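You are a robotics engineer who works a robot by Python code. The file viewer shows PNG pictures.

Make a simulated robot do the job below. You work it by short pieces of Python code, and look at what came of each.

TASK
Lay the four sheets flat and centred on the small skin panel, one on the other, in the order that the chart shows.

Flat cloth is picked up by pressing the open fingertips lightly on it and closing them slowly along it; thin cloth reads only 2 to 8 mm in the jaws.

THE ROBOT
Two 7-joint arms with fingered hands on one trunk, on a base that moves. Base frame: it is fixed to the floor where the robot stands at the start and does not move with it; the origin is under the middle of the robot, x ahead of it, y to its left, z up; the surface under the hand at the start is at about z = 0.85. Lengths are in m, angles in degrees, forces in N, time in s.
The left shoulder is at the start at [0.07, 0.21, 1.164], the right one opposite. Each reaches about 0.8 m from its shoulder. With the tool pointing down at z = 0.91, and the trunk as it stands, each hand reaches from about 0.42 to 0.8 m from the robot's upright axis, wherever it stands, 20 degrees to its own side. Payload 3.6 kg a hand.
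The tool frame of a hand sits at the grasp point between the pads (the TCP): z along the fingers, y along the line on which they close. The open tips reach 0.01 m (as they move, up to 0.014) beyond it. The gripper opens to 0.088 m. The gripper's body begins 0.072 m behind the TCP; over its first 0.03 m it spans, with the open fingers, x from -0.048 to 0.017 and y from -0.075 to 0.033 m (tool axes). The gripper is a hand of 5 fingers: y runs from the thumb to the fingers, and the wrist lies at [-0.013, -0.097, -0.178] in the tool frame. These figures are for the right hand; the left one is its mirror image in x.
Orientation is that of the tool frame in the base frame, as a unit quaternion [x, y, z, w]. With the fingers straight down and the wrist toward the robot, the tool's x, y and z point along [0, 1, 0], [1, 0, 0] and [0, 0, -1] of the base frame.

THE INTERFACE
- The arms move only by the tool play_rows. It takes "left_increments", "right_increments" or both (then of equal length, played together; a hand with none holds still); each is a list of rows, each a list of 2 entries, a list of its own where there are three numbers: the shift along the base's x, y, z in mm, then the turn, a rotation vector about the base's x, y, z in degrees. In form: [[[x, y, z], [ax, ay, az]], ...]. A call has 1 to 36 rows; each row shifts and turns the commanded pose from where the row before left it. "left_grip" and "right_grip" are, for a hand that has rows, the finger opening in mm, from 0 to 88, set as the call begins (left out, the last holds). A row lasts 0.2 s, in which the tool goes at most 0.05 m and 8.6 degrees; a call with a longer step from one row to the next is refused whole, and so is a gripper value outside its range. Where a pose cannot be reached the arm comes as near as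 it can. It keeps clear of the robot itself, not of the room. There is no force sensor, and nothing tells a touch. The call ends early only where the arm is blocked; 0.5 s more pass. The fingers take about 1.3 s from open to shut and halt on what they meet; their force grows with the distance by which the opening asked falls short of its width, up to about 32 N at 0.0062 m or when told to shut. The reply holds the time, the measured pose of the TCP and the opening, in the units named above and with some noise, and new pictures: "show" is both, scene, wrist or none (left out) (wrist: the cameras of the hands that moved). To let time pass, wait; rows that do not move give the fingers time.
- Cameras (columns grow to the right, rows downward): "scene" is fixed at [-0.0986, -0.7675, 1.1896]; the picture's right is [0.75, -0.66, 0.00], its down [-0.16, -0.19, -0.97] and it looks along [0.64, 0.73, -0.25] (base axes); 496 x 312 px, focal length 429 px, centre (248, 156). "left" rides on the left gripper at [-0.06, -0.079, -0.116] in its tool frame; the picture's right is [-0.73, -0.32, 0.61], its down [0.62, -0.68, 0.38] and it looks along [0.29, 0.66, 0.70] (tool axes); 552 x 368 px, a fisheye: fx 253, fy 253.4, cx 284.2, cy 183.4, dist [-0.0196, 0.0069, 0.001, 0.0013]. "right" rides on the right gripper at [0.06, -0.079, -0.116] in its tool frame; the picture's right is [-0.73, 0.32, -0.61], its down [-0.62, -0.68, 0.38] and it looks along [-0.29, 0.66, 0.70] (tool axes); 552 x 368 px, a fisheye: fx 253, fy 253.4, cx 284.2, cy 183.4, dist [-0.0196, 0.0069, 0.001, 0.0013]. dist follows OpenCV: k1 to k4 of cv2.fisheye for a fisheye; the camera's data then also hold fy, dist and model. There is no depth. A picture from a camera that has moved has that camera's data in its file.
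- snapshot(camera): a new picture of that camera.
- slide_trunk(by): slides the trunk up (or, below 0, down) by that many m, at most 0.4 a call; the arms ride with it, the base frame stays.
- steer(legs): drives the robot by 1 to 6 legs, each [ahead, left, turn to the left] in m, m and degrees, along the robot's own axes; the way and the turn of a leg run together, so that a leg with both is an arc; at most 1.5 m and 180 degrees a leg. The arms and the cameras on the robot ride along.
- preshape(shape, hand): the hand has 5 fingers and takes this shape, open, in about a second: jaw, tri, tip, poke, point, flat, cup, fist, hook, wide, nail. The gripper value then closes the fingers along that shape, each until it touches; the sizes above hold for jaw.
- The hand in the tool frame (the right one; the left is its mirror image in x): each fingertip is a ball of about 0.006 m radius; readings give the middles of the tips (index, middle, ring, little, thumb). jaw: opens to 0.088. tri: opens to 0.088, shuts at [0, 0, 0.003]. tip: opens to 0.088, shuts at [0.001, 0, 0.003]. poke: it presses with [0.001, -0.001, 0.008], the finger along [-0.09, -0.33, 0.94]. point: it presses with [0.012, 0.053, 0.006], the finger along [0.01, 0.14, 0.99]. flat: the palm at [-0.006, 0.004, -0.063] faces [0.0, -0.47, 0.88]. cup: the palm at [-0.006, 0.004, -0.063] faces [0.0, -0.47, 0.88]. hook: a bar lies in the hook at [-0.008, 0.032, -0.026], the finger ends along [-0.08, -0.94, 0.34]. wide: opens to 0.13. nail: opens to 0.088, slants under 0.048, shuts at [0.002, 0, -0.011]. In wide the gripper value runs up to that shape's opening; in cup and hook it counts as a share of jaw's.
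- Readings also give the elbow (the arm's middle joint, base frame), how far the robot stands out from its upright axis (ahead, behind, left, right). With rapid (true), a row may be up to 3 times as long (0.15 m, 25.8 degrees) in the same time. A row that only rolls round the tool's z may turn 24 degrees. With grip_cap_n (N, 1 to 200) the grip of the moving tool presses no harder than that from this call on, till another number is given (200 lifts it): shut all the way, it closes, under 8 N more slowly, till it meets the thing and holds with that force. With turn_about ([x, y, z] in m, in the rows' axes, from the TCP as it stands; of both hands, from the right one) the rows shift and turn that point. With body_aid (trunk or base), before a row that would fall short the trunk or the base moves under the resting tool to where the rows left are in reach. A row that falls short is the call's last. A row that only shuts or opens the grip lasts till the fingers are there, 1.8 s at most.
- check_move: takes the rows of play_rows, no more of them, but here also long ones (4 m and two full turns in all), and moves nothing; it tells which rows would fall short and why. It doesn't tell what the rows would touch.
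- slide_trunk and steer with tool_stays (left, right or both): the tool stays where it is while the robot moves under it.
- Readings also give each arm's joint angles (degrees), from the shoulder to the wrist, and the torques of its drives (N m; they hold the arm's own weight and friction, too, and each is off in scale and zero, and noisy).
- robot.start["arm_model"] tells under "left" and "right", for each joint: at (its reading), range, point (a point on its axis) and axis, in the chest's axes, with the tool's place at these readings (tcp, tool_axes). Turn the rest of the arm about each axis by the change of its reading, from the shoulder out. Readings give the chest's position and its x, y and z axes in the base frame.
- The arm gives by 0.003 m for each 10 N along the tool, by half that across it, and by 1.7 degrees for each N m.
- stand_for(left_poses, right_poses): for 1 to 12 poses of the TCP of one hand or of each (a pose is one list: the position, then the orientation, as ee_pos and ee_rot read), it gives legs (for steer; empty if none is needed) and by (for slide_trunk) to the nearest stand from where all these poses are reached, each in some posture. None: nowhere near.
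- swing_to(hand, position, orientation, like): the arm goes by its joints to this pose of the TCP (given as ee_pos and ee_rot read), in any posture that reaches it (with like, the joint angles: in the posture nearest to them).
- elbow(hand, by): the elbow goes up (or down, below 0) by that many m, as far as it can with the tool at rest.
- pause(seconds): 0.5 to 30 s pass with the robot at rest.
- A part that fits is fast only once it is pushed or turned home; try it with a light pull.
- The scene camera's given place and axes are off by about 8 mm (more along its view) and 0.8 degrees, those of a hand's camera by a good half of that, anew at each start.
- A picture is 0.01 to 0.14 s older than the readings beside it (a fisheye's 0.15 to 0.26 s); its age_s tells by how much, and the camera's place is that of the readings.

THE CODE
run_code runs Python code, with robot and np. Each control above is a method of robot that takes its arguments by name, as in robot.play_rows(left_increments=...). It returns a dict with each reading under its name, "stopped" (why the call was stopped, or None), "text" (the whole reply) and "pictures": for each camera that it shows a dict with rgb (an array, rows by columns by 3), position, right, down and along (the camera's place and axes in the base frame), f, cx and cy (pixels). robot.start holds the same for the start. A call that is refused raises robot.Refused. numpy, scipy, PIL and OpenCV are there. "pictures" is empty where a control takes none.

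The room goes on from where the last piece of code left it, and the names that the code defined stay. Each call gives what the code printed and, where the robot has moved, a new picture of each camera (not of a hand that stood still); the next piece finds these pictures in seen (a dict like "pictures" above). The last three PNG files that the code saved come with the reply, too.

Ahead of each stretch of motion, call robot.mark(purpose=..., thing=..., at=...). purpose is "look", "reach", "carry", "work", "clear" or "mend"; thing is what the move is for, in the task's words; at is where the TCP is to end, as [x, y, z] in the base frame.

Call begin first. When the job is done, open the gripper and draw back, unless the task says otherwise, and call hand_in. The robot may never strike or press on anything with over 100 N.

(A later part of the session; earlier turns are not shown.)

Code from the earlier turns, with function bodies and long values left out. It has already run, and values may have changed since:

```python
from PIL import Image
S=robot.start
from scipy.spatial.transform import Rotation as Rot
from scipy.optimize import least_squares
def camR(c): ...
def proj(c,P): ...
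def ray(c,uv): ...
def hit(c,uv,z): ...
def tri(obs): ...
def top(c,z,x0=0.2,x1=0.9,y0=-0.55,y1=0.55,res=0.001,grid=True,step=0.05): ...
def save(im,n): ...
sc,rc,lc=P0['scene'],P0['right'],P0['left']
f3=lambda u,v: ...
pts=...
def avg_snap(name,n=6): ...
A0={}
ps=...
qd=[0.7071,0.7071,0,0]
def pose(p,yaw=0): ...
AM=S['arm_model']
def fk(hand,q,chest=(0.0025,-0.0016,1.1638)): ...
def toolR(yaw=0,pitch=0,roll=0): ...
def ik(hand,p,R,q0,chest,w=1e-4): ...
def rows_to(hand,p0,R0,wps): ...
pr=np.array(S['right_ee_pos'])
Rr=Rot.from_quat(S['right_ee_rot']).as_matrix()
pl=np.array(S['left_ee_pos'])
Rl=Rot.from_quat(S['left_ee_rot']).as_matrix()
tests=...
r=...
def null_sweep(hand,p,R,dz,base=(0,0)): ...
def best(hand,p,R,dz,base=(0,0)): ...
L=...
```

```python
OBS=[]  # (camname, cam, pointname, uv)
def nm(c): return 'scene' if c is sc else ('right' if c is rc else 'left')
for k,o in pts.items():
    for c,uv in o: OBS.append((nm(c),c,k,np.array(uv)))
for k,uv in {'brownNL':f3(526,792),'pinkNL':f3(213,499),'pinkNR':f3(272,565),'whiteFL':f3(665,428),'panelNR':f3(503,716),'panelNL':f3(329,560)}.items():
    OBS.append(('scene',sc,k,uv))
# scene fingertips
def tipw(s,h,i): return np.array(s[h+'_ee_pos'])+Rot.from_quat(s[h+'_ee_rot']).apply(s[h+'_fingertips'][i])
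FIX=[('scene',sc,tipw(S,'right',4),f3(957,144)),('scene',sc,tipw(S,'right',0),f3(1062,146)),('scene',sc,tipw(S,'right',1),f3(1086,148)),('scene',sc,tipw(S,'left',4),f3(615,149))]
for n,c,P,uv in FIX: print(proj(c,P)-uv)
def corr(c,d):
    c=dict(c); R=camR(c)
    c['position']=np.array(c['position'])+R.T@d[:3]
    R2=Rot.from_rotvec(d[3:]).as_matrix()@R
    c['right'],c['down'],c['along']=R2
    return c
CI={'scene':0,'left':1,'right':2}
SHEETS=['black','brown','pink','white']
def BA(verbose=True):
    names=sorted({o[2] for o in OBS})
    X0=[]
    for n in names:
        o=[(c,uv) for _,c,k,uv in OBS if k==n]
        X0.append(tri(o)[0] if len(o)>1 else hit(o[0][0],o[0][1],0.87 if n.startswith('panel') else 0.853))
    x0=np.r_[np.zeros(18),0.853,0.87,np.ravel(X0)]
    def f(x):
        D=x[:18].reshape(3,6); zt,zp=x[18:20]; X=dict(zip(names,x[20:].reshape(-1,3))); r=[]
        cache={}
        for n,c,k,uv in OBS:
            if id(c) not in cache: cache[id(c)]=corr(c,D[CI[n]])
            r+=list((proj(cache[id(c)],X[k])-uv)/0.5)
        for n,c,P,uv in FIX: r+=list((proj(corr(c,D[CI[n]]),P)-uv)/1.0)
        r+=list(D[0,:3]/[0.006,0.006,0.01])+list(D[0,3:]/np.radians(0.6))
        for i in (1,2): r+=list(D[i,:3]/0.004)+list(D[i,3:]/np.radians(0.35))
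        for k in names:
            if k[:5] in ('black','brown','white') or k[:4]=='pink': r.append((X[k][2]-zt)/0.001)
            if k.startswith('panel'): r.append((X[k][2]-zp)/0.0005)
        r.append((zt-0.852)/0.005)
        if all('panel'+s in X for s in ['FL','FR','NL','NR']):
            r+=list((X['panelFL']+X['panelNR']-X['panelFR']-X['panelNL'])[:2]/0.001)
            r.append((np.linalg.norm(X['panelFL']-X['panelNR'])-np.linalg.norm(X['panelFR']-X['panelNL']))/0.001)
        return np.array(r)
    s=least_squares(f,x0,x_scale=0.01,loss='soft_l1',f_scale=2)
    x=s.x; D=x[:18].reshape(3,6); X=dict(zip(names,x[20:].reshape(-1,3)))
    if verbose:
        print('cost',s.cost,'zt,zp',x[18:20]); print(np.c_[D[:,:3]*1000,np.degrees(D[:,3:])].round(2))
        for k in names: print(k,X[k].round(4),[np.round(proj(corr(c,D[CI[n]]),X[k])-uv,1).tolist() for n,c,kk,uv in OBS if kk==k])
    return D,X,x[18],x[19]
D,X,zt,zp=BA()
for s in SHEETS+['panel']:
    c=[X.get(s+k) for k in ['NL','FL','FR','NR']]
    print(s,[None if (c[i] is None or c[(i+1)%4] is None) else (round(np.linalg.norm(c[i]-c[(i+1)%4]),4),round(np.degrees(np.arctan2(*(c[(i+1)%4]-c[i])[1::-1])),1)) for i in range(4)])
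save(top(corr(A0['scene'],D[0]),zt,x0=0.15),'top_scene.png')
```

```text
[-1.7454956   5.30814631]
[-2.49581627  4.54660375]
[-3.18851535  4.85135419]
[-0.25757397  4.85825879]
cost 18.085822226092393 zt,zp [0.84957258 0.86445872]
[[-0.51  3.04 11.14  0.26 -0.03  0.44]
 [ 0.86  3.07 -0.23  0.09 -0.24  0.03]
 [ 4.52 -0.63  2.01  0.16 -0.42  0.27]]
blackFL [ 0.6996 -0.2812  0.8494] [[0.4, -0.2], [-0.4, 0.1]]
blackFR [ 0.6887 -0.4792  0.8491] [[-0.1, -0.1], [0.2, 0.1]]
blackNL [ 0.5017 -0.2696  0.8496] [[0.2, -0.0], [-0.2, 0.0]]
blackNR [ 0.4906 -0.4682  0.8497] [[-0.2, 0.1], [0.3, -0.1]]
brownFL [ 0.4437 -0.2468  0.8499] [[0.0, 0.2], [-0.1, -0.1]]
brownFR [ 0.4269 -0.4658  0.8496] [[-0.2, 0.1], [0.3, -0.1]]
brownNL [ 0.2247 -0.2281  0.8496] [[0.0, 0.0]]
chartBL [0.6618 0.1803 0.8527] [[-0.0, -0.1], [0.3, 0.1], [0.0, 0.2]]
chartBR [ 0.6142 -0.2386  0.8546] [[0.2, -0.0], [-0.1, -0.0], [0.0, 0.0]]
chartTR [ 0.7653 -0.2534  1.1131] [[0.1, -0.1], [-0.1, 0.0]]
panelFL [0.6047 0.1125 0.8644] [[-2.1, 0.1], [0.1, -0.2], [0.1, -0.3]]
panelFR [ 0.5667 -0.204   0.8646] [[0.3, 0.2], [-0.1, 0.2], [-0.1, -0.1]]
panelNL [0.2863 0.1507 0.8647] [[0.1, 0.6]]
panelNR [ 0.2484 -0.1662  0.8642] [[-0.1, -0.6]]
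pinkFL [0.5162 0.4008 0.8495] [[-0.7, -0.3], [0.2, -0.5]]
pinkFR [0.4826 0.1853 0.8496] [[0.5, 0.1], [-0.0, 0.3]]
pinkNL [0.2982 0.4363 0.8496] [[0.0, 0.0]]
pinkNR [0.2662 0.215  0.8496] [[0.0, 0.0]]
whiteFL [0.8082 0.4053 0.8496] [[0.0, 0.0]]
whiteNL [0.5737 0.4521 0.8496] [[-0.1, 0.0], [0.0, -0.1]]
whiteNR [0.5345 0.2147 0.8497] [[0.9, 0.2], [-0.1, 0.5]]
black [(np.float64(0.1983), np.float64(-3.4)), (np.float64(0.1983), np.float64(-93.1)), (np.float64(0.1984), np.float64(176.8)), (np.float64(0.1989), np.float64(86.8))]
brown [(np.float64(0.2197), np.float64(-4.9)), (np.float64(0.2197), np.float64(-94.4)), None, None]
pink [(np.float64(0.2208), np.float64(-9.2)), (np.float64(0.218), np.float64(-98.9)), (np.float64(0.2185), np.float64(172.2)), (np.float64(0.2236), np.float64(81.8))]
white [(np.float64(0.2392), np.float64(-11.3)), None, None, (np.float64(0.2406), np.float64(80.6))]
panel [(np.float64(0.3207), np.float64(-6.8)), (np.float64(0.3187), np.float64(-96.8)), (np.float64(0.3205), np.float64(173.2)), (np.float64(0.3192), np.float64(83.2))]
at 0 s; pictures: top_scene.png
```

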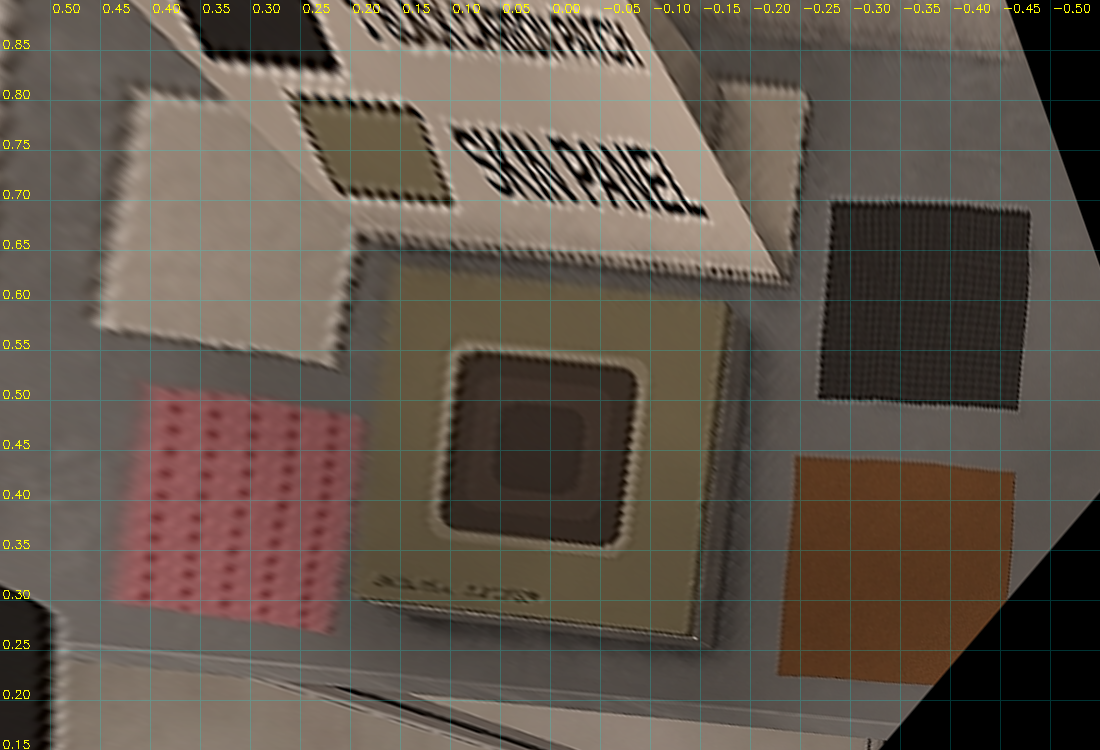

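```python
def gam(im,g=0.55): return (255*(im/255.)**g).astype(np.uint8)
a=top(corr(A0['scene'],D[0]),zt,0.18,0.74,-0.52,-0.2,res=0.0005,grid=False)
b=top(corr(A0['right'],D[2]),zt,0.18,0.74,-0.52,-0.2,res=0.0005,grid=False)
save(gam(np.hstack([a,b])),'z.png')
```

```text
at 0 s; pictures: z.png
```

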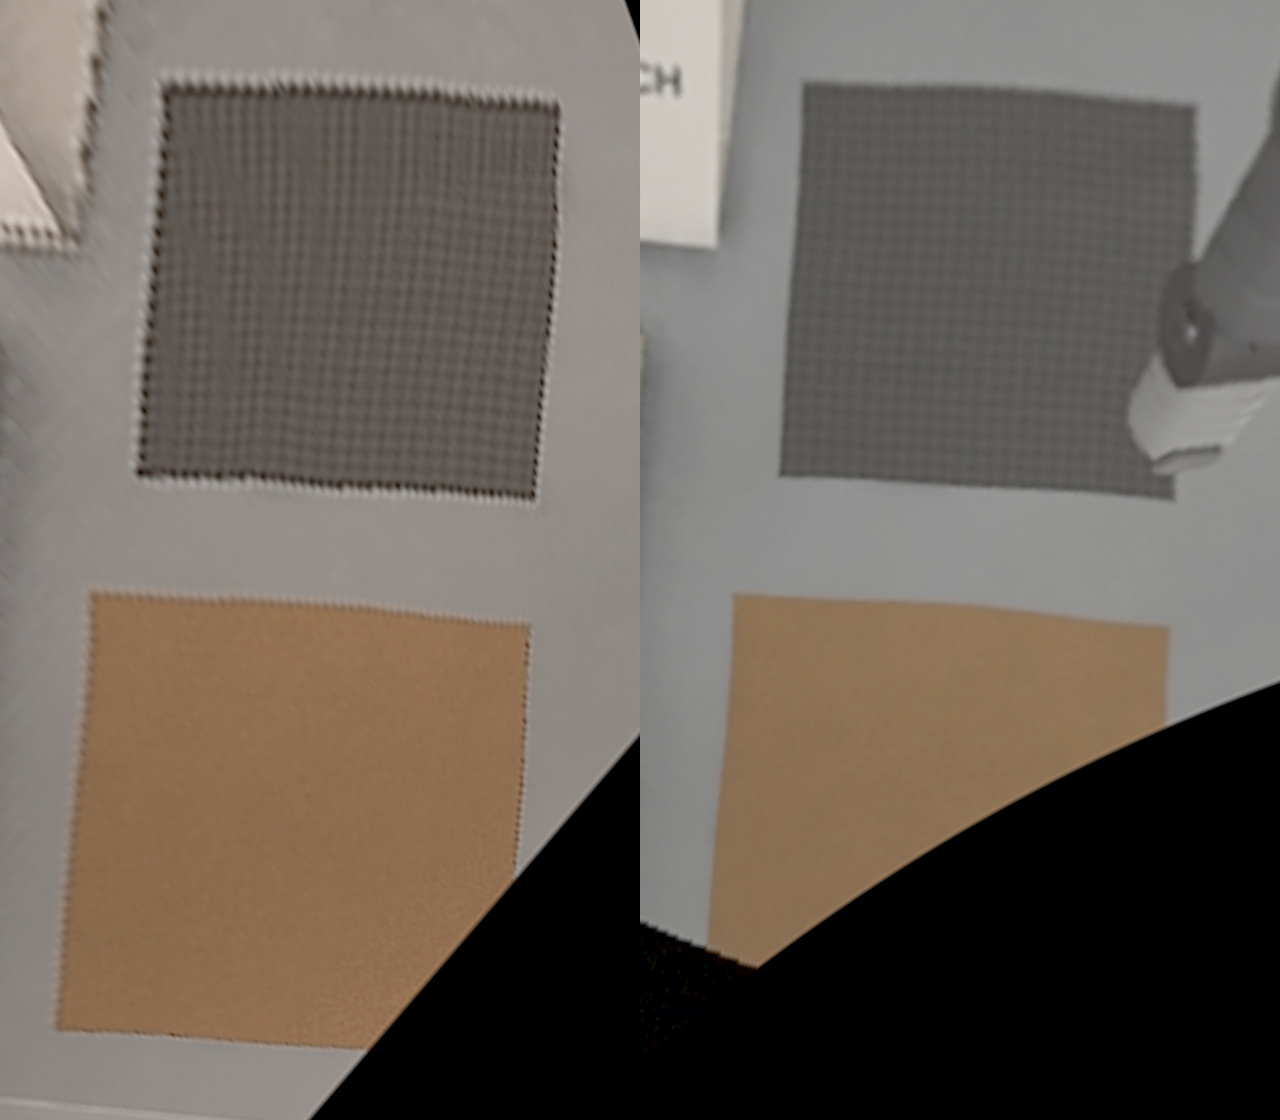

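```python
PC=np.array([0.4265,-0.0267]); PY=-6.8; ZT=0.850; ZP=0.865
def u2(a): return np.array([np.cos(np.radians(a)),np.sin(np.radians(a))])
bE=(X['blackNL']+X['blackNR'])[:2]/2; bY=-3.3
bP=bE+0.052*u2(bY)
print(bP)
robot.mark(purpose='reach',thing='black carbon patch',at=[float(bP[0]),float(bP[1]),0.86])
st=robot.slide_trunk(by=0.18,tool_stays='both')
print(st['text'])
def cur(h): return np.array(st[h+'_ee_pos']),Rot.from_quat(st[h+'_ee_rot']).as_matrix()
w=[([*bP,0.90],toolR(bY)),([*bP,0.86],toolR(bY)),([*bP,1.02],toolR(bY)),([0.47,-0.2,1.02],toolR(40)),([0.44,0.05,1.02],toolR(83)),([0.42,-0.08,0.875],toolR(83)),([0.42,-0.12,0.97],toolR(83)),([0.33,-0.39,0.95],toolR(85)),([0.33,-0.39,0.86],toolR(85)),([0.33,-0.39,1.03],toolR(85)),([0.44,0.05,1.03],toolR(83))]
print(robot.check_move(right_increments=rows_to('right',*cur('right'),w))['text'])
w=[([0.40,0.37,1.03],toolR(-99)),([0.40,0.37,0.86],toolR(-99)),([0.40,0.37,1.03],toolR(-99)),([0.42,-0.12,1.03],toolR(-97)),([0.43,0.04,0.875],toolR(-97)),([0.44,0.08,0.98],toolR(-97)),([0.61,0.32,0.95],toolR(-9)),([0.61,0.32,0.86],toolR(-9)),([0.61,0.32,1.05],toolR(-9)),([0.42,-0.13,1.05],toolR(-97))]
print(robot.check_move(left_increments=rows_to('left',*cur('left'),w))['text'])
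```

```text
[ 0.54807097 -0.37191603]
t: 3.2
left_ee_pos: [0.5637, 0.0847, 1.172]
left_ee_rot: [0.708, 0.706, 0.0, -0.001]
left_gripper_width: 0.0877
left_shape: jaw
left_fingertips: [[-0.005, 0.049, 0.0025], [0.0087, 0.0499, 0.0031], [0.0236, 0.05, -0.0003], [0.0365, 0.0487, -0.0158], [0.0003, -0.0498, 0.001]]
left_joint angles: [104.7, 33.5, -106.6, 105.3, 62.6, -68.7, 79.9]
left_joint torques: [18.39, -0.94, 3.78, -0.01, -0.56, 0.02, 0.07]
left_elbow: [0.3352, 0.3566, 1.4027]
right_ee_pos: [0.493, -0.3153, 1.1813]
right_ee_rot: [0.707, 0.707, 0.0, -0.001]
right_gripper_width: 0.088
right_shape: jaw
right_fingertips: [[0.0046, 0.0487, 0.0018], [-0.0096, 0.05, 0.0033], [-0.0234, 0.0501, 0.0004], [-0.0349, 0.0483, -0.0155], [-0.0004, -0.0493, 0.0011]]
right_joint angles: [-27.0, 118.7, 17.2, 121.5, 71.7, -41.8, 60.3]
right_joint torques: [8.13, 7.82, 4.99, -1.57, -0.29, 0.27, 0.13]
right_elbow: [0.1652, -0.4738, 1.4672]
trunk travel left (down, up): [-0.88, 0.06]
robot x, y, heading: [0.0006, -0.0004, 0.4]
stands out: [0.628, 0.267, 0.423, 0.555]
chest position: [0.0033, -0.0014, 1.3428]
chest axes: [[1.0, 0.0, -0.0027], [0.0, 1.0, 0.0007], [0.0027, -0.0007, 1.0]]
right hand would fall short: row 1, 2, 3, 5, 6, 7, 8, 9, 10, 11 (row 1: joint 1 at its end (1 is at the shoulder); short by 0.082 m and 1.0 degrees; another posture of the arm reaches the last pose; with body_aid the robot looks for a place from which the rows are in reach)
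right fingertips at the last pose, as now bent (base frame): [[0.44, 0.101, 1.029], [0.454, 0.1, 1.028], [0.467, 0.098, 1.031], [0.48, 0.095, 1.047], [0.432, 0.002, 1.03]]
every row is in reach
left fingertips at the last pose, as now bent (base frame): [[0.408, -0.176, 1.05], [0.422, -0.179, 1.049], [0.436, -0.181, 1.052], [0.449, -0.18, 1.068], [0.425, -0.079, 1.05]]
at 3 s; pictures: scene
```

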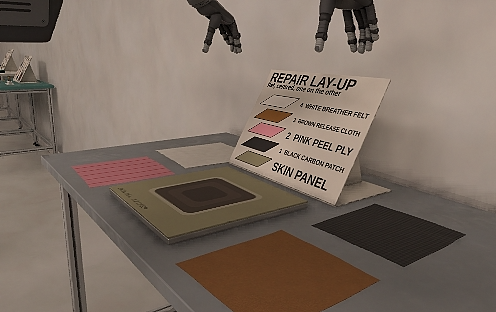

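```python
q0=np.array(st['right_joint angles']); ch=np.array(st['chest position'])
for zz in [0.93]:
    r=[x for x in null_sweep('right',[*bP,zz],toolR(bY),0.18) if x[1][5]<0]
    r.sort(key=lambda x:x[3])
    for mg,q,el,s in r:
        if q[1]>90 or q[0]<0: continue
        path=np.array([fk('right',q0+(q-q0)*t,ch)[0] for t in np.linspace(0,1,9)])
        print(round(mg),q.round(),el.round(2),'maxx',path[:,0].max().round(2),'y',path[:,1].min().round(2),path[:,1].max().round(2),'mid',path[4].round(2))
```

```text
49 [ 61.  62. -95.  85.  42. -32.  57.] [ 0.22 -0.47  1.26] maxx 0.55 y -0.48 -0.31 mid [ 0.47 -0.48  1.06]
47 [ 53.  62. -83.  85.  42. -34.  51.] [ 0.21 -0.47  1.24] maxx 0.55 y -0.49 -0.31 mid [ 0.48 -0.49  1.07]
44 [ 45.  61. -71.  85.  42. -37.  46.] [ 0.2  -0.47  1.23] maxx 0.55 y -0.49 -0.31 mid [ 0.48 -0.49  1.07]
41 [ 38.  59. -60.  85.  42. -40.  41.] [ 0.19 -0.46  1.21] maxx 0.55 y -0.49 -0.31 mid [ 0.49 -0.49  1.08]
38 [ 31.  57. -51.  85.  41. -43.  36.] [ 0.18 -0.46  1.2 ] maxx 0.55 y -0.49 -0.31 mid [ 0.49 -0.49  1.09]
36 [ 26.  54. -42.  85.  40. -45.  32.] [ 0.18 -0.45  1.18] maxx 0.55 y -0.49 -0.31 mid [ 0.49 -0.49  1.09]
33 [ 22.  51. -34.  85.  39. -48.  27.] [ 0.17 -0.44  1.16] maxx 0.55 y -0.49 -0.31 mid [ 0.5  -0.49  1.09]
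30 [ 19.  48. -27.  85.  37. -51.  23.] [ 0.17 -0.43  1.15] maxx 0.55 y -0.49 -0.31 mid [ 0.5  -0.49  1.1 ]
28 [ 17.  44. -21.  85.  35. -53.  19.] [ 0.16 -0.42  1.13] maxx 0.55 y -0.49 -0.31 mid [ 0.5  -0.49  1.1 ]
26 [ 15.  40. -15.  85.  34. -55.  15.] [ 0.16 -0.4   1.12] maxx 0.55 y -0.49 -0.31 mid [ 0.5  -0.49  1.11]
23 [ 14.  36. -10.  85.  32. -58.  10.] [ 0.16 -0.39  1.11] maxx 0.55 y -0.5 -0.31 mid [ 0.51 -0.5   1.11]
21 [ 13.  33.  -5.  85.  29. -60.   6.] [ 0.16 -0.37  1.1 ] maxx 0.55 y -0.5 -0.31 mid [ 0.51 -0.5   1.11]
19 [ 13.  29.  -1.  85.  27. -62.   2.] [ 0.16 -0.36  1.09] maxx 0.55 y -0.51 -0.31 mid [ 0.51 -0.5   1.12]
17 [ 13.  25.   4.  85.  25. -64.  -2.] [ 0.16 -0.34  1.08] maxx 0.55 y -0.51 -0.31 mid [ 0.51 -0.51  1.13]
16 [ 14.  21.   8.  85.  22. -65.  -6.] [ 0.17 -0.32  1.07] maxx 0.55 y -0.52 -0.31 mid [ 0.51 -0.52  1.13]
14 [ 14.  17.  12.  85.  20. -67. -11.] [ 0.17 -0.31  1.07] maxx 0.55 y -0.53 -0.31 mid [ 0.51 -0.52  1.14]
13 [ 15.  13.  16.  85.  17. -68. -15.] [ 0.18 -0.29  1.07] maxx 0.55 y -0.54 -0.31 mid [ 0.51 -0.53  1.15]
12 [ 17.   9.  21.  85.  14. -69. -19.] [ 0.18 -0.27  1.06] maxx 0.55 y -0.55 -0.31 mid [ 0.51 -0.54  1.16]
11 [ 18.   5.  25.  85.  11. -70. -24.] [ 0.19 -0.25  1.06] maxx 0.55 y -0.56 -0.31 mid [ 0.51 -0.55  1.17]
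10 [ 20.   2.  29.  85.   9. -71. -28.] [ 0.2  -0.24  1.07] maxx 0.55 y -0.57 -0.31 mid [ 0.51 -0.56  1.18]
10 [ 22.  -1.  34.  85.   6. -71. -32.] [ 0.21 -0.22  1.07] maxx 0.55 y -0.58 -0.31 mid [ 0.51 -0.57  1.19]
9 [ 24.  -5.  39.  85.   3. -72. -37.] [ 0.22 -0.2   1.07] maxx 0.55 y -0.59 -0.31 mid [ 0.51 -0.58  1.21]
9 [ 27.  -8.  43.  85.  -0. -72. -41.] [ 0.23 -0.19  1.08] maxx 0.55 y -0.61 -0.31 mid [ 0.51 -0.59  1.22]
9 [ 30. -10.  48.  85.  -3. -72. -45.] [ 0.24 -0.18  1.09] maxx 0.55 y -0.63 -0.31 mid [ 0.5  -0.6   1.24]
10 [ 33. -13.  53.  85.  -6. -71. -50.] [ 0.25 -0.17  1.1 ] maxx 0.55 y -0.64 -0.31 mid [ 0.5  -0.62  1.26]
8 [ 36. -15.  59.  85.  -9. -71. -54.] [ 0.26 -0.15  1.11] maxx 0.55 y -0.66 -0.31 mid [ 0.49 -0.63  1.28]
6 [ 40. -17.  64.  85. -12. -70. -59.] [ 0.27 -0.15  1.12] maxx 0.55 y -0.68 -0.31 mid [ 0.48 -0.65  1.3 ]
4 [ 44. -19.  70.  85. -15. -69. -63.] [ 0.29 -0.14  1.14] maxx 0.55 y -0.7 -0.31 mid [ 0.46 -0.66  1.33]
3 [ 48. -20.  76.  85. -17. -68. -67.] [ 0.3  -0.13  1.15] maxx 0.55 y -0.72 -0.31 mid [ 0.45 -0.68  1.35]
2 [ 52. -21.  82.  85. -20. -67. -71.] [ 0.31 -0.13  1.17] maxx 0.55 y -0.74 -0.31 mid [ 0.43 -0.7   1.37]
2 [ 56. -21.  88.  85. -23. -65. -76.] [ 0.32 -0.13  1.18] maxx 0.55 y -0.76 -0.31 mid [ 0.41 -0.71  1.4 ]
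2 [ 61. -21.  94.  85. -25. -63. -80.] [ 0.33 -0.13  1.2 ] maxx 0.55 y -0.77 -0.31 mid [ 0.38 -0.73  1.42]
3 [ 65. -20. 100.  85. -27. -61. -84.] [ 0.34 -0.13  1.21] maxx 0.55 y -0.79 -0.31 mid [ 0.35 -0.74  1.44]
3 [ 69. -20. 106.  85. -30. -59. -88.] [ 0.35 -0.13  1.23] maxx 0.55 y -0.8 -0.31 mid [ 0.32 -0.75  1.46]
5 [ 73. -18. 111.  85. -32. -57. -93.] [ 0.35 -0.14  1.25] maxx 0.55 y -0.82 -0.31 mid [ 0.29 -0.77  1.48]
6 [ 77. -17. 117.  85. -34. -55. -97.] [ 0.36 -0.15  1.26] maxx 0.55 y -0.83 -0.31 mid [ 0.26 -0.77  1.5 ]
8 [  80.  -15.  122.   85.  -36.  -53. -101.] [ 0.37 -0.16  1.28] maxx 0.55 y -0.84 -0.31 mid [ 0.22 -0.78  1.51]
11 [  84.  -12.  128.   85.  -37.  -50. -105.] [ 0.37 -0.17  1.29] maxx 0.55 y -0.84 -0.31 mid [ 0.18 -0.79  1.53]
13 [  87.  -10.  133.   85.  -39.  -48. -110.] [ 0.37 -0.18  1.31] maxx 0.55 y -0.84 -0.31 mid [ 0.15 -0.79  1.54]
9 [  90.   -7.  138.   85.  -40.  -45. -114.] [ 0.38 -0.19  1.32] maxx 0.55 y -0.85 -0.31 mid [ 0.11 -0.79  1.55]
4 [  92.   -4.  143.   85.  -41.  -42. -119.] [ 0.38 -0.21  1.33] maxx 0.55 y -0.84 -0.31 mid [ 0.07 -0.79  1.56]
3 [  93.   52. -144.   85.   27.  -19.   98.] [ 0.27 -0.44  1.33] maxx 0.55 y -0.46 -0.31 mid [ 0.46 -0.43  0.99]
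11 [  89.   55. -136.   85.   32.  -21.   87.] [ 0.26 -0.45  1.32] maxx 0.55 y -0.47 -0.31 mid [ 0.47 -0.45  1.01]
20 [  83.   58. -127.   85.   36.  -24.   78.] [ 0.25 -0.46  1.31] maxx 0.55 y -0.47 -0.31 mid [ 0.47 -0.46  1.02]
30 [  77.   60. -117.   85.   39.  -26.   70.] [ 0.24 -0.46  1.29] maxx 0.55 y -0.48 -0.31 mid [ 0.47 -0.47  1.03]
41 [  70.   61. -106.   85.   41.  -29.   63.] [ 0.23 -0.47  1.28] maxx 0.55 y -0.48 -0.31 mid [ 0.47 -0.48  1.05]
at 3 s; pictures: none, as the robot has not moved
```

```python
st=robot.swing_to(hand='right',position=[float(bP[0]),float(bP[1]),0.93],orientation=pose([0,0,0],bY)[3:],like=[61,62,-95,85,42,-32,57])
def rd(h):
    p,R=cur(h); print(h,'t',st['t'],'p',p,'ypr',(Rot.from_matrix(R)*Rot.from_quat(qd).inv()).as_euler('ZYX',degrees=True).round(1),'w',st[h+'_gripper_width'],'stop',st['stopped']); print('  q',st[h+'_joint angles'],'tau',st[h+'_joint torques']); print('  tips',st[h+'_fingertips'])
rd('right'); print(st['chest position'])
w=[([*bP,0.90],toolR(bY)),([*bP,0.86],toolR(bY)),([*bP,1.02],toolR(bY)),([0.47,-0.2,1.02],toolR(40)),([0.44,0.05,1.02],toolR(83)),([0.42,-0.08,0.875],toolR(83)),([0.42,-0.12,0.97],toolR(83)),([0.33,-0.39,0.95],toolR(85)),([0.33,-0.39,0.86],toolR(85)),([0.33,-0.39,1.03],toolR(85)),([0.44,0.05,1.03],toolR(83))]
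print(robot.check_move(right_increments=rows_to('right',*cur('right'),w))['text'])
A1,_=avg_snap('right',4)
im=Image.fromarray(gam(A1['rgb'],0.7)); im.resize((im.width*3,im.height*3),Image.LANCZOS).save('r1.png')
save(gam(top(corr(A1,D[2]),zt,0.35,0.80,-0.55,0.2,res=0.0006)),'z.png')
```

```text
right t 6.7 p [ 0.5474 -0.3727  0.9312] ypr [-3.5  0.6  0.1] w 0.088 stop None
  q [58.6, 62.8, -90.3, 86.7, 42.0, -33.3, 55.1] tau [9.89, 5.14, 5.35, 1.05, -0.31, 0.25, 0.13]
  tips [[0.0046, 0.0487, 0.0018], [-0.0096, 0.05, 0.0033], [-0.0234, 0.0501, 0.0004], [-0.0349, 0.0483, -0.0155], [-0.0004, -0.0493, 0.0011]]
[0.0037, -0.0013, 1.3429]
every row is in reach
right fingertips at the last pose, as now bent (base frame): [[0.442, 0.1, 1.027], [0.456, 0.099, 1.026], [0.469, 0.098, 1.029], [0.482, 0.094, 1.045], [0.435, 0.001, 1.027]]
at 7 s; pictures: scene, right, r1.png, z.png
```

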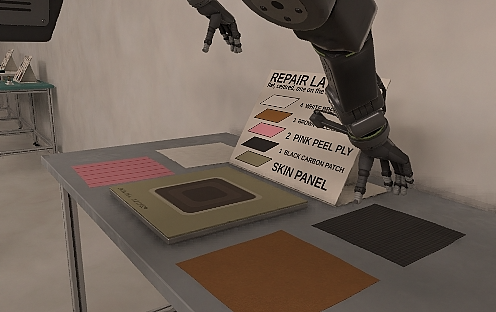

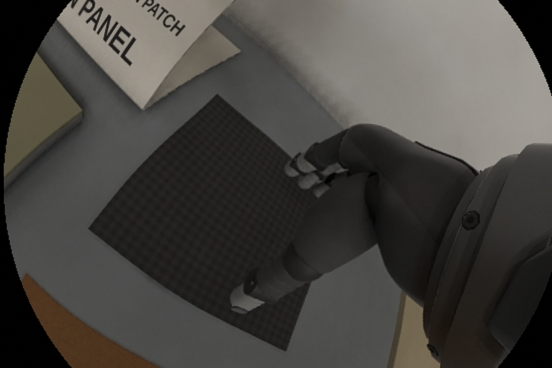

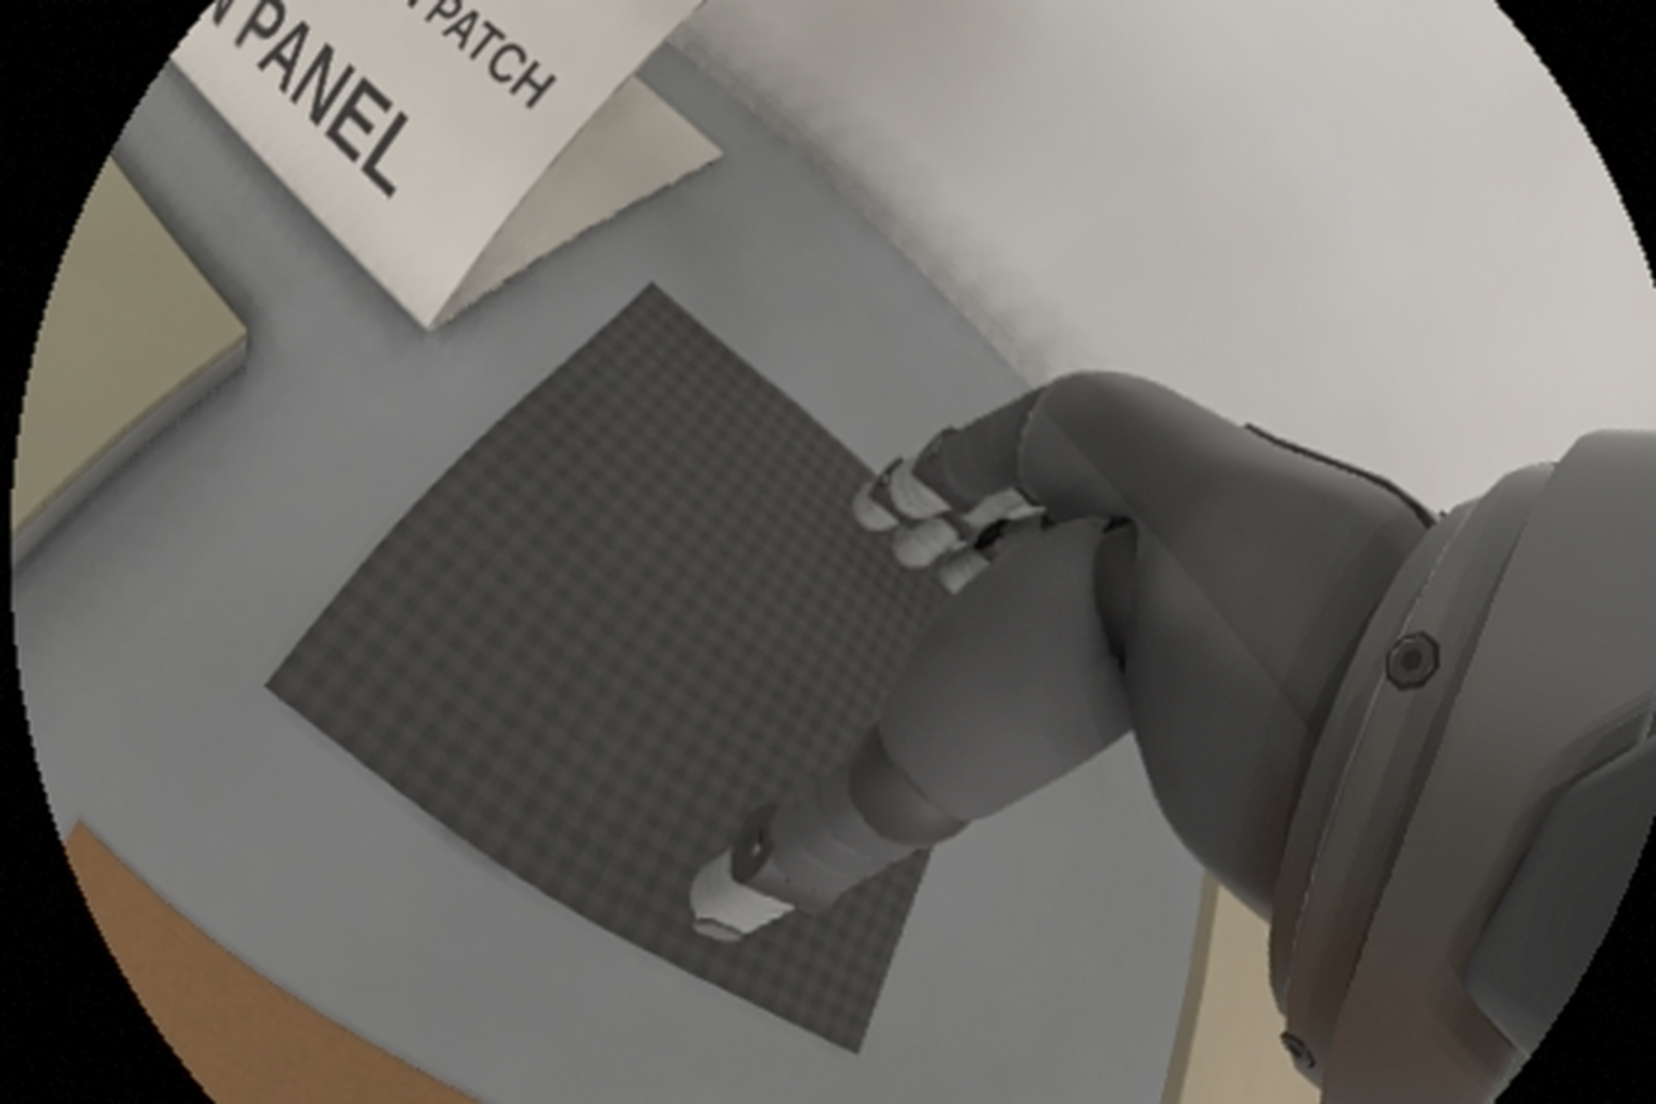

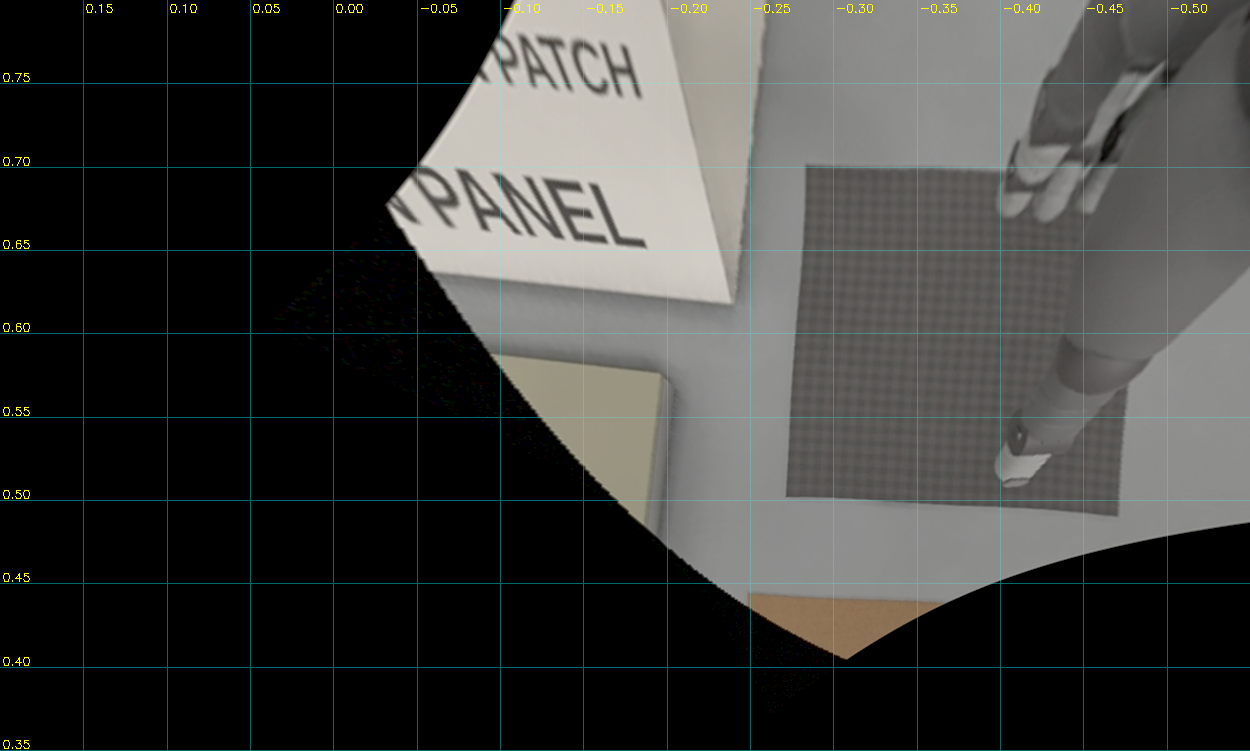

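```python
for k,uv in {'blackNL':f3(264,686),'blackFL':f3(653,282),'blackNR':f3(859,1055),'brownFL':f3(79,819),'panelFR':f3(248,330),'chartBR':f3(428,330)}.items():
    OBS.append(('right',A1,k,uv))
D,X,zt,zp=BA()
for i in [0,1,2,4]: print(i,(proj(corr(A1,D[2]),tipw(st,'right',i))+0.5)*3)
```

```text
cost 22.89356988104726 zt,zp [0.85047119 0.86530787]
[[-1.730e+00  2.580e+00  1.134e+01  3.000e-01 -1.300e-01  4.600e-01]
 [ 3.470e+00  2.510e+00  3.400e-01  1.300e-01 -3.000e-01  6.000e-02]
 [ 1.810e+00 -4.300e-01 -1.000e-02  2.300e-01 -8.500e-01  3.900e-01]]
blackFL [ 0.6989 -0.283   0.8504] [[0.7, -0.4], [-0.1, 0.1], [-0.3, 0.0]]
blackFR [ 0.6875 -0.4804  0.8501] [[0.0, -0.2], [-0.0, 0.1]]
blackNL [ 0.5003 -0.2704  0.8504] [[-0.1, -0.1], [-0.2, 0.2], [0.1, -0.0]]
blackNR [ 0.4884 -0.4695  0.851 ] [[-0.2, 0.2], [0.3, 0.4], [-0.1, -0.3]]
brownFL [ 0.4431 -0.2478  0.8505] [[0.1, 0.2], [0.2, -0.2], [-0.1, 0.0]]
brownFR [ 0.4256 -0.4666  0.8505] [[-0.3, 0.1], [0.3, -0.1]]
brownNL [ 0.2241 -0.2294  0.8505] [[0.0, -0.0]]
chartBL [0.6601 0.1768 0.8532] [[-0.1, -0.0], [0.2, -0.1], [0.0, 0.1]]
chartBR [ 0.613  -0.2401  0.8545] [[0.2, 0.3], [-0.1, 0.3], [0.1, 0.1], [0.0, -0.3]]
chartTR [ 0.766  -0.2531  1.1128] [[-0.0, 0.0], [0.0, -0.0]]
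panelFL [0.6034 0.1093 0.8652] [[-2.1, 0.1], [0.1, -0.3], [0.2, -0.4]]
panelFR [ 0.5661 -0.2049  0.8655] [[0.2, -0.0], [0.1, -0.1], [-0.3, -0.2], [-0.1, 0.3]]
panelNL [0.2853 0.147  0.8655] [[-0.0, 0.6]]
panelNR [ 0.248  -0.1675  0.865 ] [[-0.1, -0.7]]
pinkFL [0.5152 0.3957 0.8503] [[-0.6, -0.4], [0.2, -0.4]]
pinkFR [0.4819 0.1819 0.8504] [[0.6, 0.0], [-0.0, 0.4]]
pinkNL [0.2977 0.4308 0.8505] [[-0.0, -0.0]]
pinkNR [0.2657 0.2112 0.8505] [[-0.0, -0.0]]
whiteFL [0.8057 0.3996 0.8505] [[0.0, 0.0]]
whiteNL [0.5722 0.4465 0.8505] [[-0.1, -0.0], [0.0, -0.1]]
whiteNR [0.5335 0.211  0.8505] [[0.9, 0.1], [-0.1, 0.5]]
0 [884.61133458 522.16097782]
1 [922.60311723 558.03545207]
2 [967.95255492 587.76974478]
4 [737.90798804 918.80244553]
at 7 s; pictures: none, as the robot has not moved
```

```python
PC=np.mean([X['panel'+k][:2] for k in ['FL','FR','NL','NR']],0); print(PC)
CMD={'right':(np.array([*bP,0.93]),toolR(bY)),'left':(np.array(S['left_ee_pos']),Rl)}
from scipy.spatial.transform import Slerp
from scipy.interpolate import PchipInterpolator
def line(hand,p,R=None,n=5,start=None,ease=True):
    p0,R0=start if start else CMD[hand]
    R=R0 if R is None else R
    sl=Slerp([0,1],Rot.from_matrix([R0,R]))
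    ts=np.arange(1,n+1)/n
    if ease: ts=0.5*ts+0.5*(1-np.cos(np.pi*ts))/2
    return [(p0+(np.array(p)-p0)*t,sl(min(t,1)).as_matrix()) for t in ts]
def play(right=None,left=None,rg=None,lg=None,**kw):
    global st
    a={}
    n=max(len(right or []),len(left or []))
    for h,w,g in (('right',right,rg),('left',left,lg)):
        if w:
            w=w+[w[-1]]*(n-len(w))
            a[h+'_increments']=rows_to(h,*CMD[h],w)
            if g is not None: a[h+'_grip']=float(g)
    st=robot.play_rows(**a,**kw)
    for h,w in (('right',right),('left',left)):
        if w: CMD[h]=(np.array(w[-1][0],float),w[-1][1])
    if st['stopped']: print('STOPPED',st['stopped'],st['text'])
    return st
def err(h):
    p,R=cur(h); print(h,'t',st['t'],'cmd',CMD[h][0].round(4),'err mm',((p-CMD[h][0])*1000).round(1),'rot',np.degrees(Rot.from_matrix(R@CMD[h][1].T).as_rotvec()).round(1),'w',st[h+'_gripper_width'],'tau',st[h+'_joint torques'])
    print('   tips',(np.array(st[h+'_fingertips'])*1000).round(1).tolist(),'lowest z',[round(tipw(st,h,i)[2]-0.006,4) for i in range(5)])
bE=(X['blackNL']+X['blackNR'])[:2]/2; bP=bE+0.054*u2(bY); print(bP)
play(right=line('right',[*bP,0.866],n=5),rg=72)
err('right')
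```

```text
[ 0.42572574 -0.02902202]
[ 0.54826423 -0.37308734]
right t 8.1 cmd [ 0.5483 -0.3731  0.866 ] err mm [-0.4 -0.6 -0.6] rot [-0.2  0.2 -0. ] w 0.0717 tau [10.25, 5.1, 4.69, 0.84, -0.19, 0.27, 0.12]
   tips [[5.4, 42.1, 4.6], [-8.8, 42.6, 3.0], [-22.7, 42.0, -0.6], [-36.0, 43.6, -13.9], [0.3, -41.8, 2.4]] lowest z [np.float64(0.8547), np.float64(0.8563), np.float64(0.86), np.float64(0.8733), np.float64(0.8571)]
at 8 s; pictures: scene, right
```

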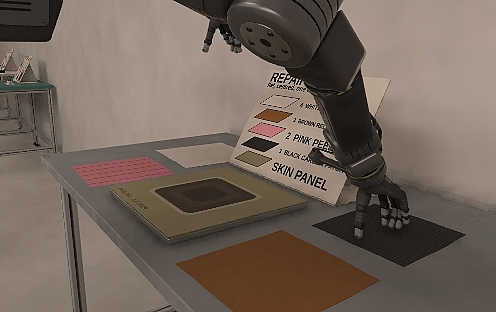

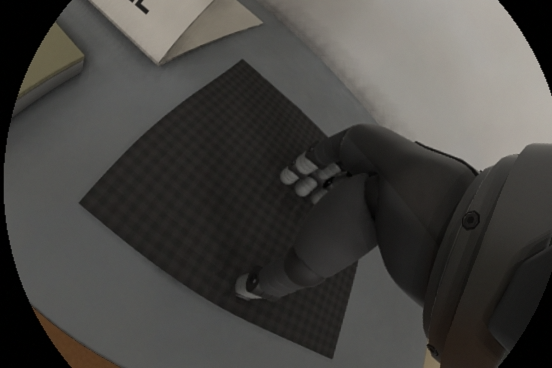

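```python
play(right=line('right',[*bP,0.8595],toolR(bY,-1.2),n=3))
err('right')
```

```text
right t 9.0 cmd [ 0.5483 -0.3731  0.8595] err mm [-0.4 -0.9  0.7] rot [ 0.3  0.1 -0.1] w 0.0718 tau [8.98, 5.38, 3.8, 0.48, -0.19, 0.17, 0.1]
   tips [[5.4, 42.1, 4.6], [-8.8, 42.6, 3.0], [-22.7, 42.0, -0.6], [-36.0, 43.6, -13.9], [0.3, -41.8, 2.4]] lowest z [np.float64(0.8504), np.float64(0.8519), np.float64(0.8555), np.float64(0.8687), np.float64(0.851)]
at 9 s; pictures: scene, right
```

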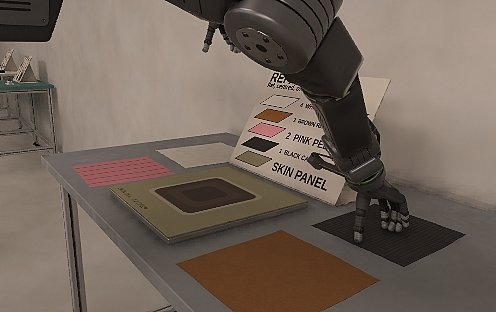

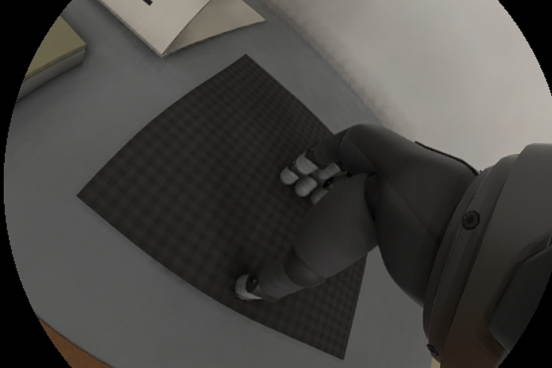

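```python
play(right=line('right',[*bP,0.8583],n=1))
err('right')
play(right=[CMD['right']]*2,rg=44,grip_cap_n=7)
err('right')
def big(c,n,box=None,s=3,g=0.7):
    im=gam(c['rgb'],g)
    if box: im=im[box[1]:box[3],box[0]:box[2]]
    im=Image.fromarray(im); im=im.resize((im.width*s,im.height*s),Image.LANCZOS)
    if n: im.save(n)
    return np.array(im)
def snap(n): return robot.snapshot(camera=n)['pictures'][n]
big(snap('scene'),'s.png',(280,150,496,290),6); big(snap('right'),'r.png',(40,30,420,368),3)
```

```text
right t 9.5 cmd [ 0.5483 -0.3731  0.8583] err mm [-0.2 -0.7  1.6] rot [ 0.2  0.4 -0.1] w 0.0717 tau [8.73, 4.65, 2.74, 0.53, -0.06, 0.12, 0.06]
   tips [[5.4, 42.1, 4.6], [-8.8, 42.6, 3.0], [-22.7, 42.0, -0.6], [-36.0, 43.6, -13.9], [1.0, -42.9, 2.3]] lowest z [np.float64(0.8499), np.float64(0.8515), np.float64(0.855), np.float64(0.8683), np.float64(0.851)]
right t 10.8 cmd [ 0.5483 -0.3731  0.8583] err mm [-0.6 -0.6  1.6] rot [ 0.2  0.2 -0.1] w 0.038 tau [8.56, 4.68, 3.66, 0.35, -0.17, 0.15, 0.11]
   tips [[5.0, 22.8, 2.0], [-8.7, 26.2, 2.5], [-22.9, 23.8, 0.4], [-35.8, 25.0, -10.4], [0.4, -20.7, 1.9]] lowest z [np.float64(0.8523), np.float64(0.8518), np.float64(0.8538), np.float64(0.8646), np.float64(0.8517)]
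at 11 s; pictures: scene, right, s.png, r.png
```

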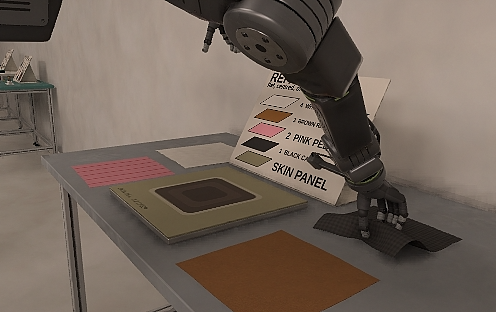

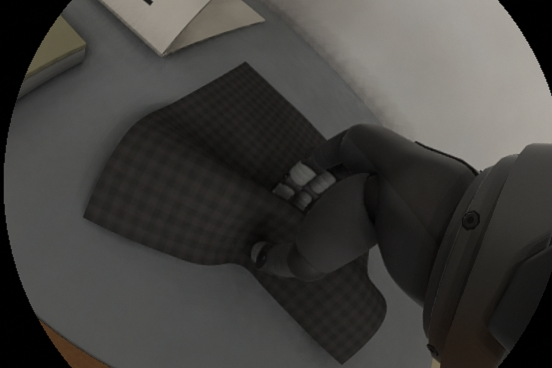

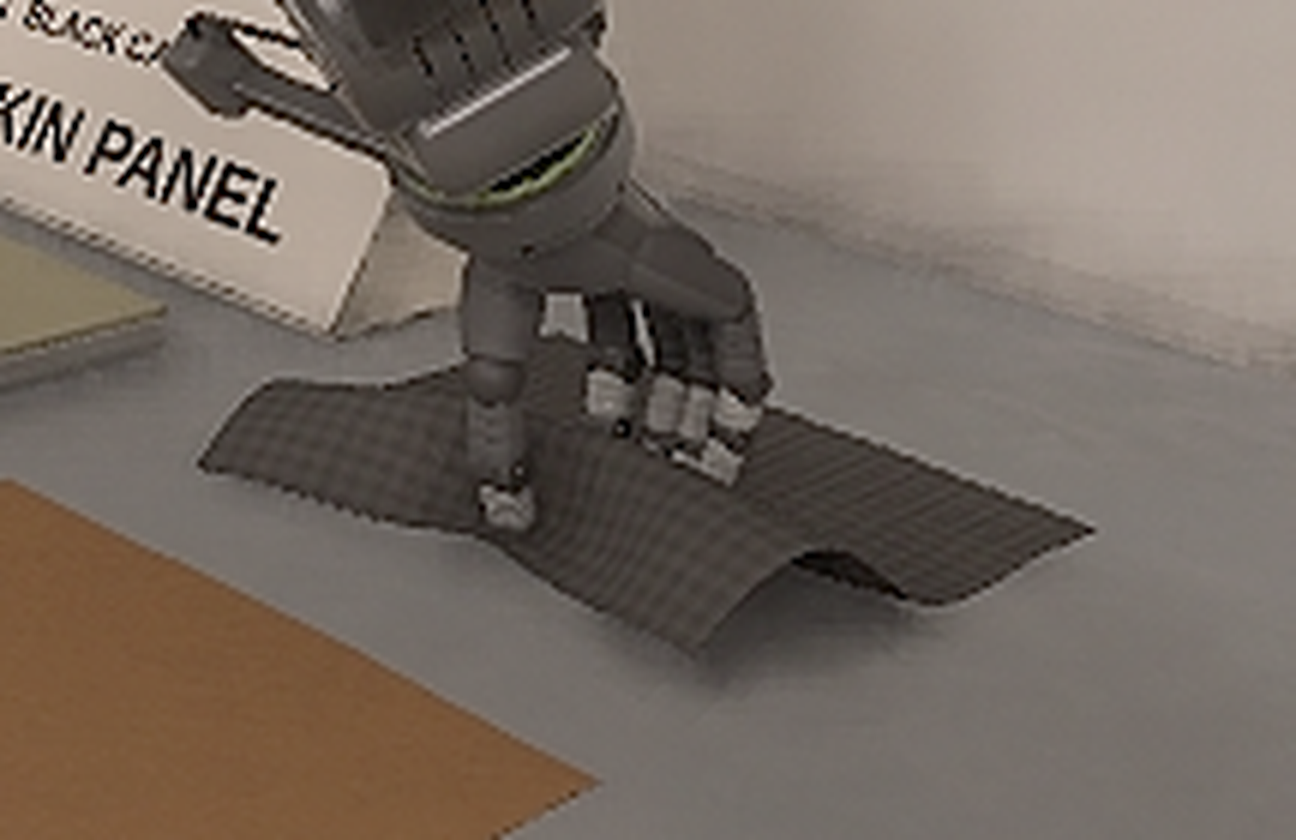

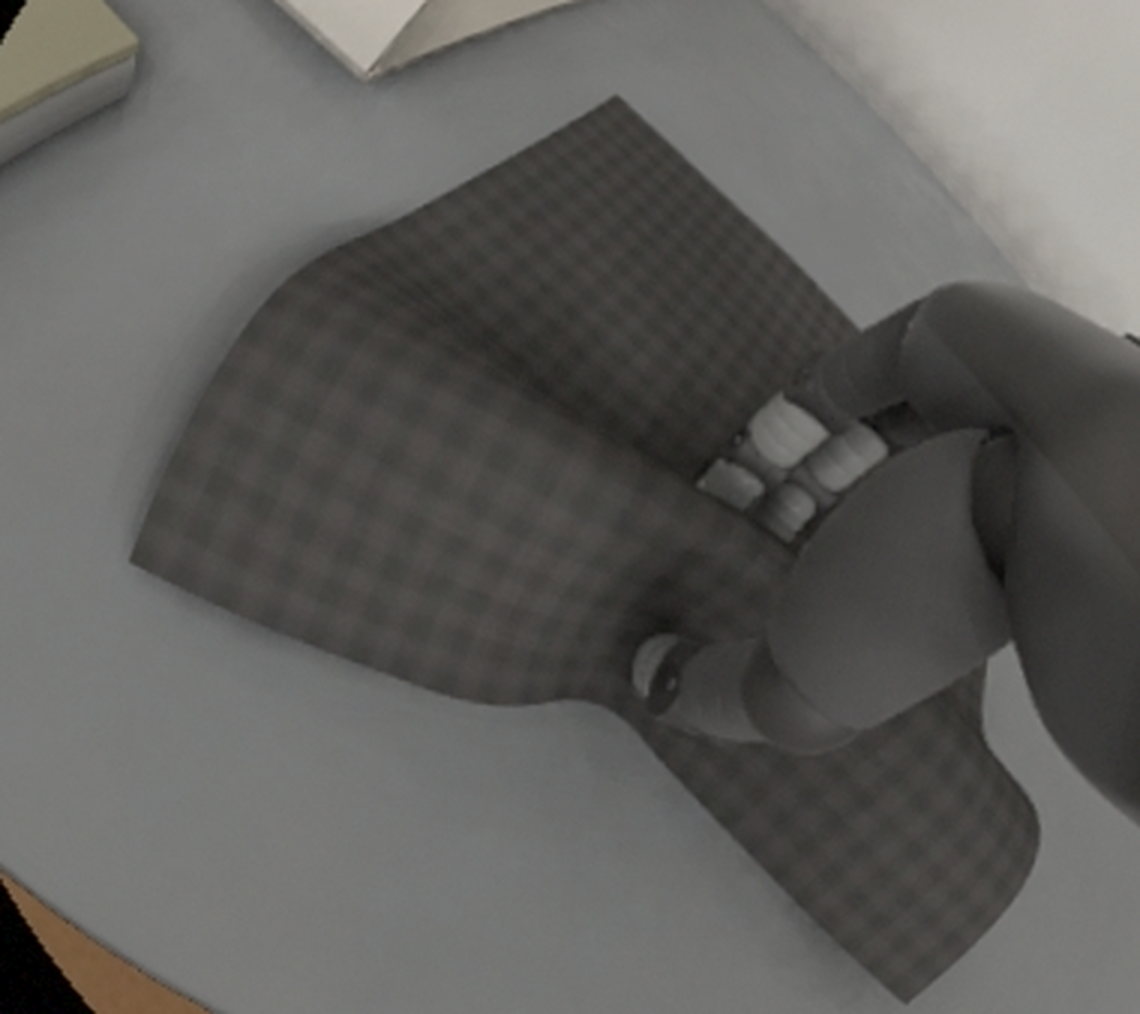

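```python
play(right=[CMD['right']]*2,rg=0,grip_cap_n=7)
err('right')
big(snap('scene'),'s.png',(280,150,496,290),6); big(snap('right'),'r.png',(40,30,420,368),3)
```

```text
right t 12.4 cmd [ 0.5483 -0.3731  0.8583] err mm [1.  0.2 0.7] rot [ 0.2 -0.1 -0. ] w 0.0195 tau [9.9, 5.53, 3.63, 0.99, -0.08, 0.04, 0.08]
   tips [[4.9, 11.6, 2.0], [-9.6, 14.2, 2.8], [-22.5, 11.0, -0.5], [-35.7, 12.5, -9.9], [0.7, -8.7, -0.1]] lowest z [np.float64(0.8513), np.float64(0.8505), np.float64(0.8537), np.float64(0.8631), np.float64(0.8529)]
at 12 s; pictures: scene, right, s.png, r.png
```

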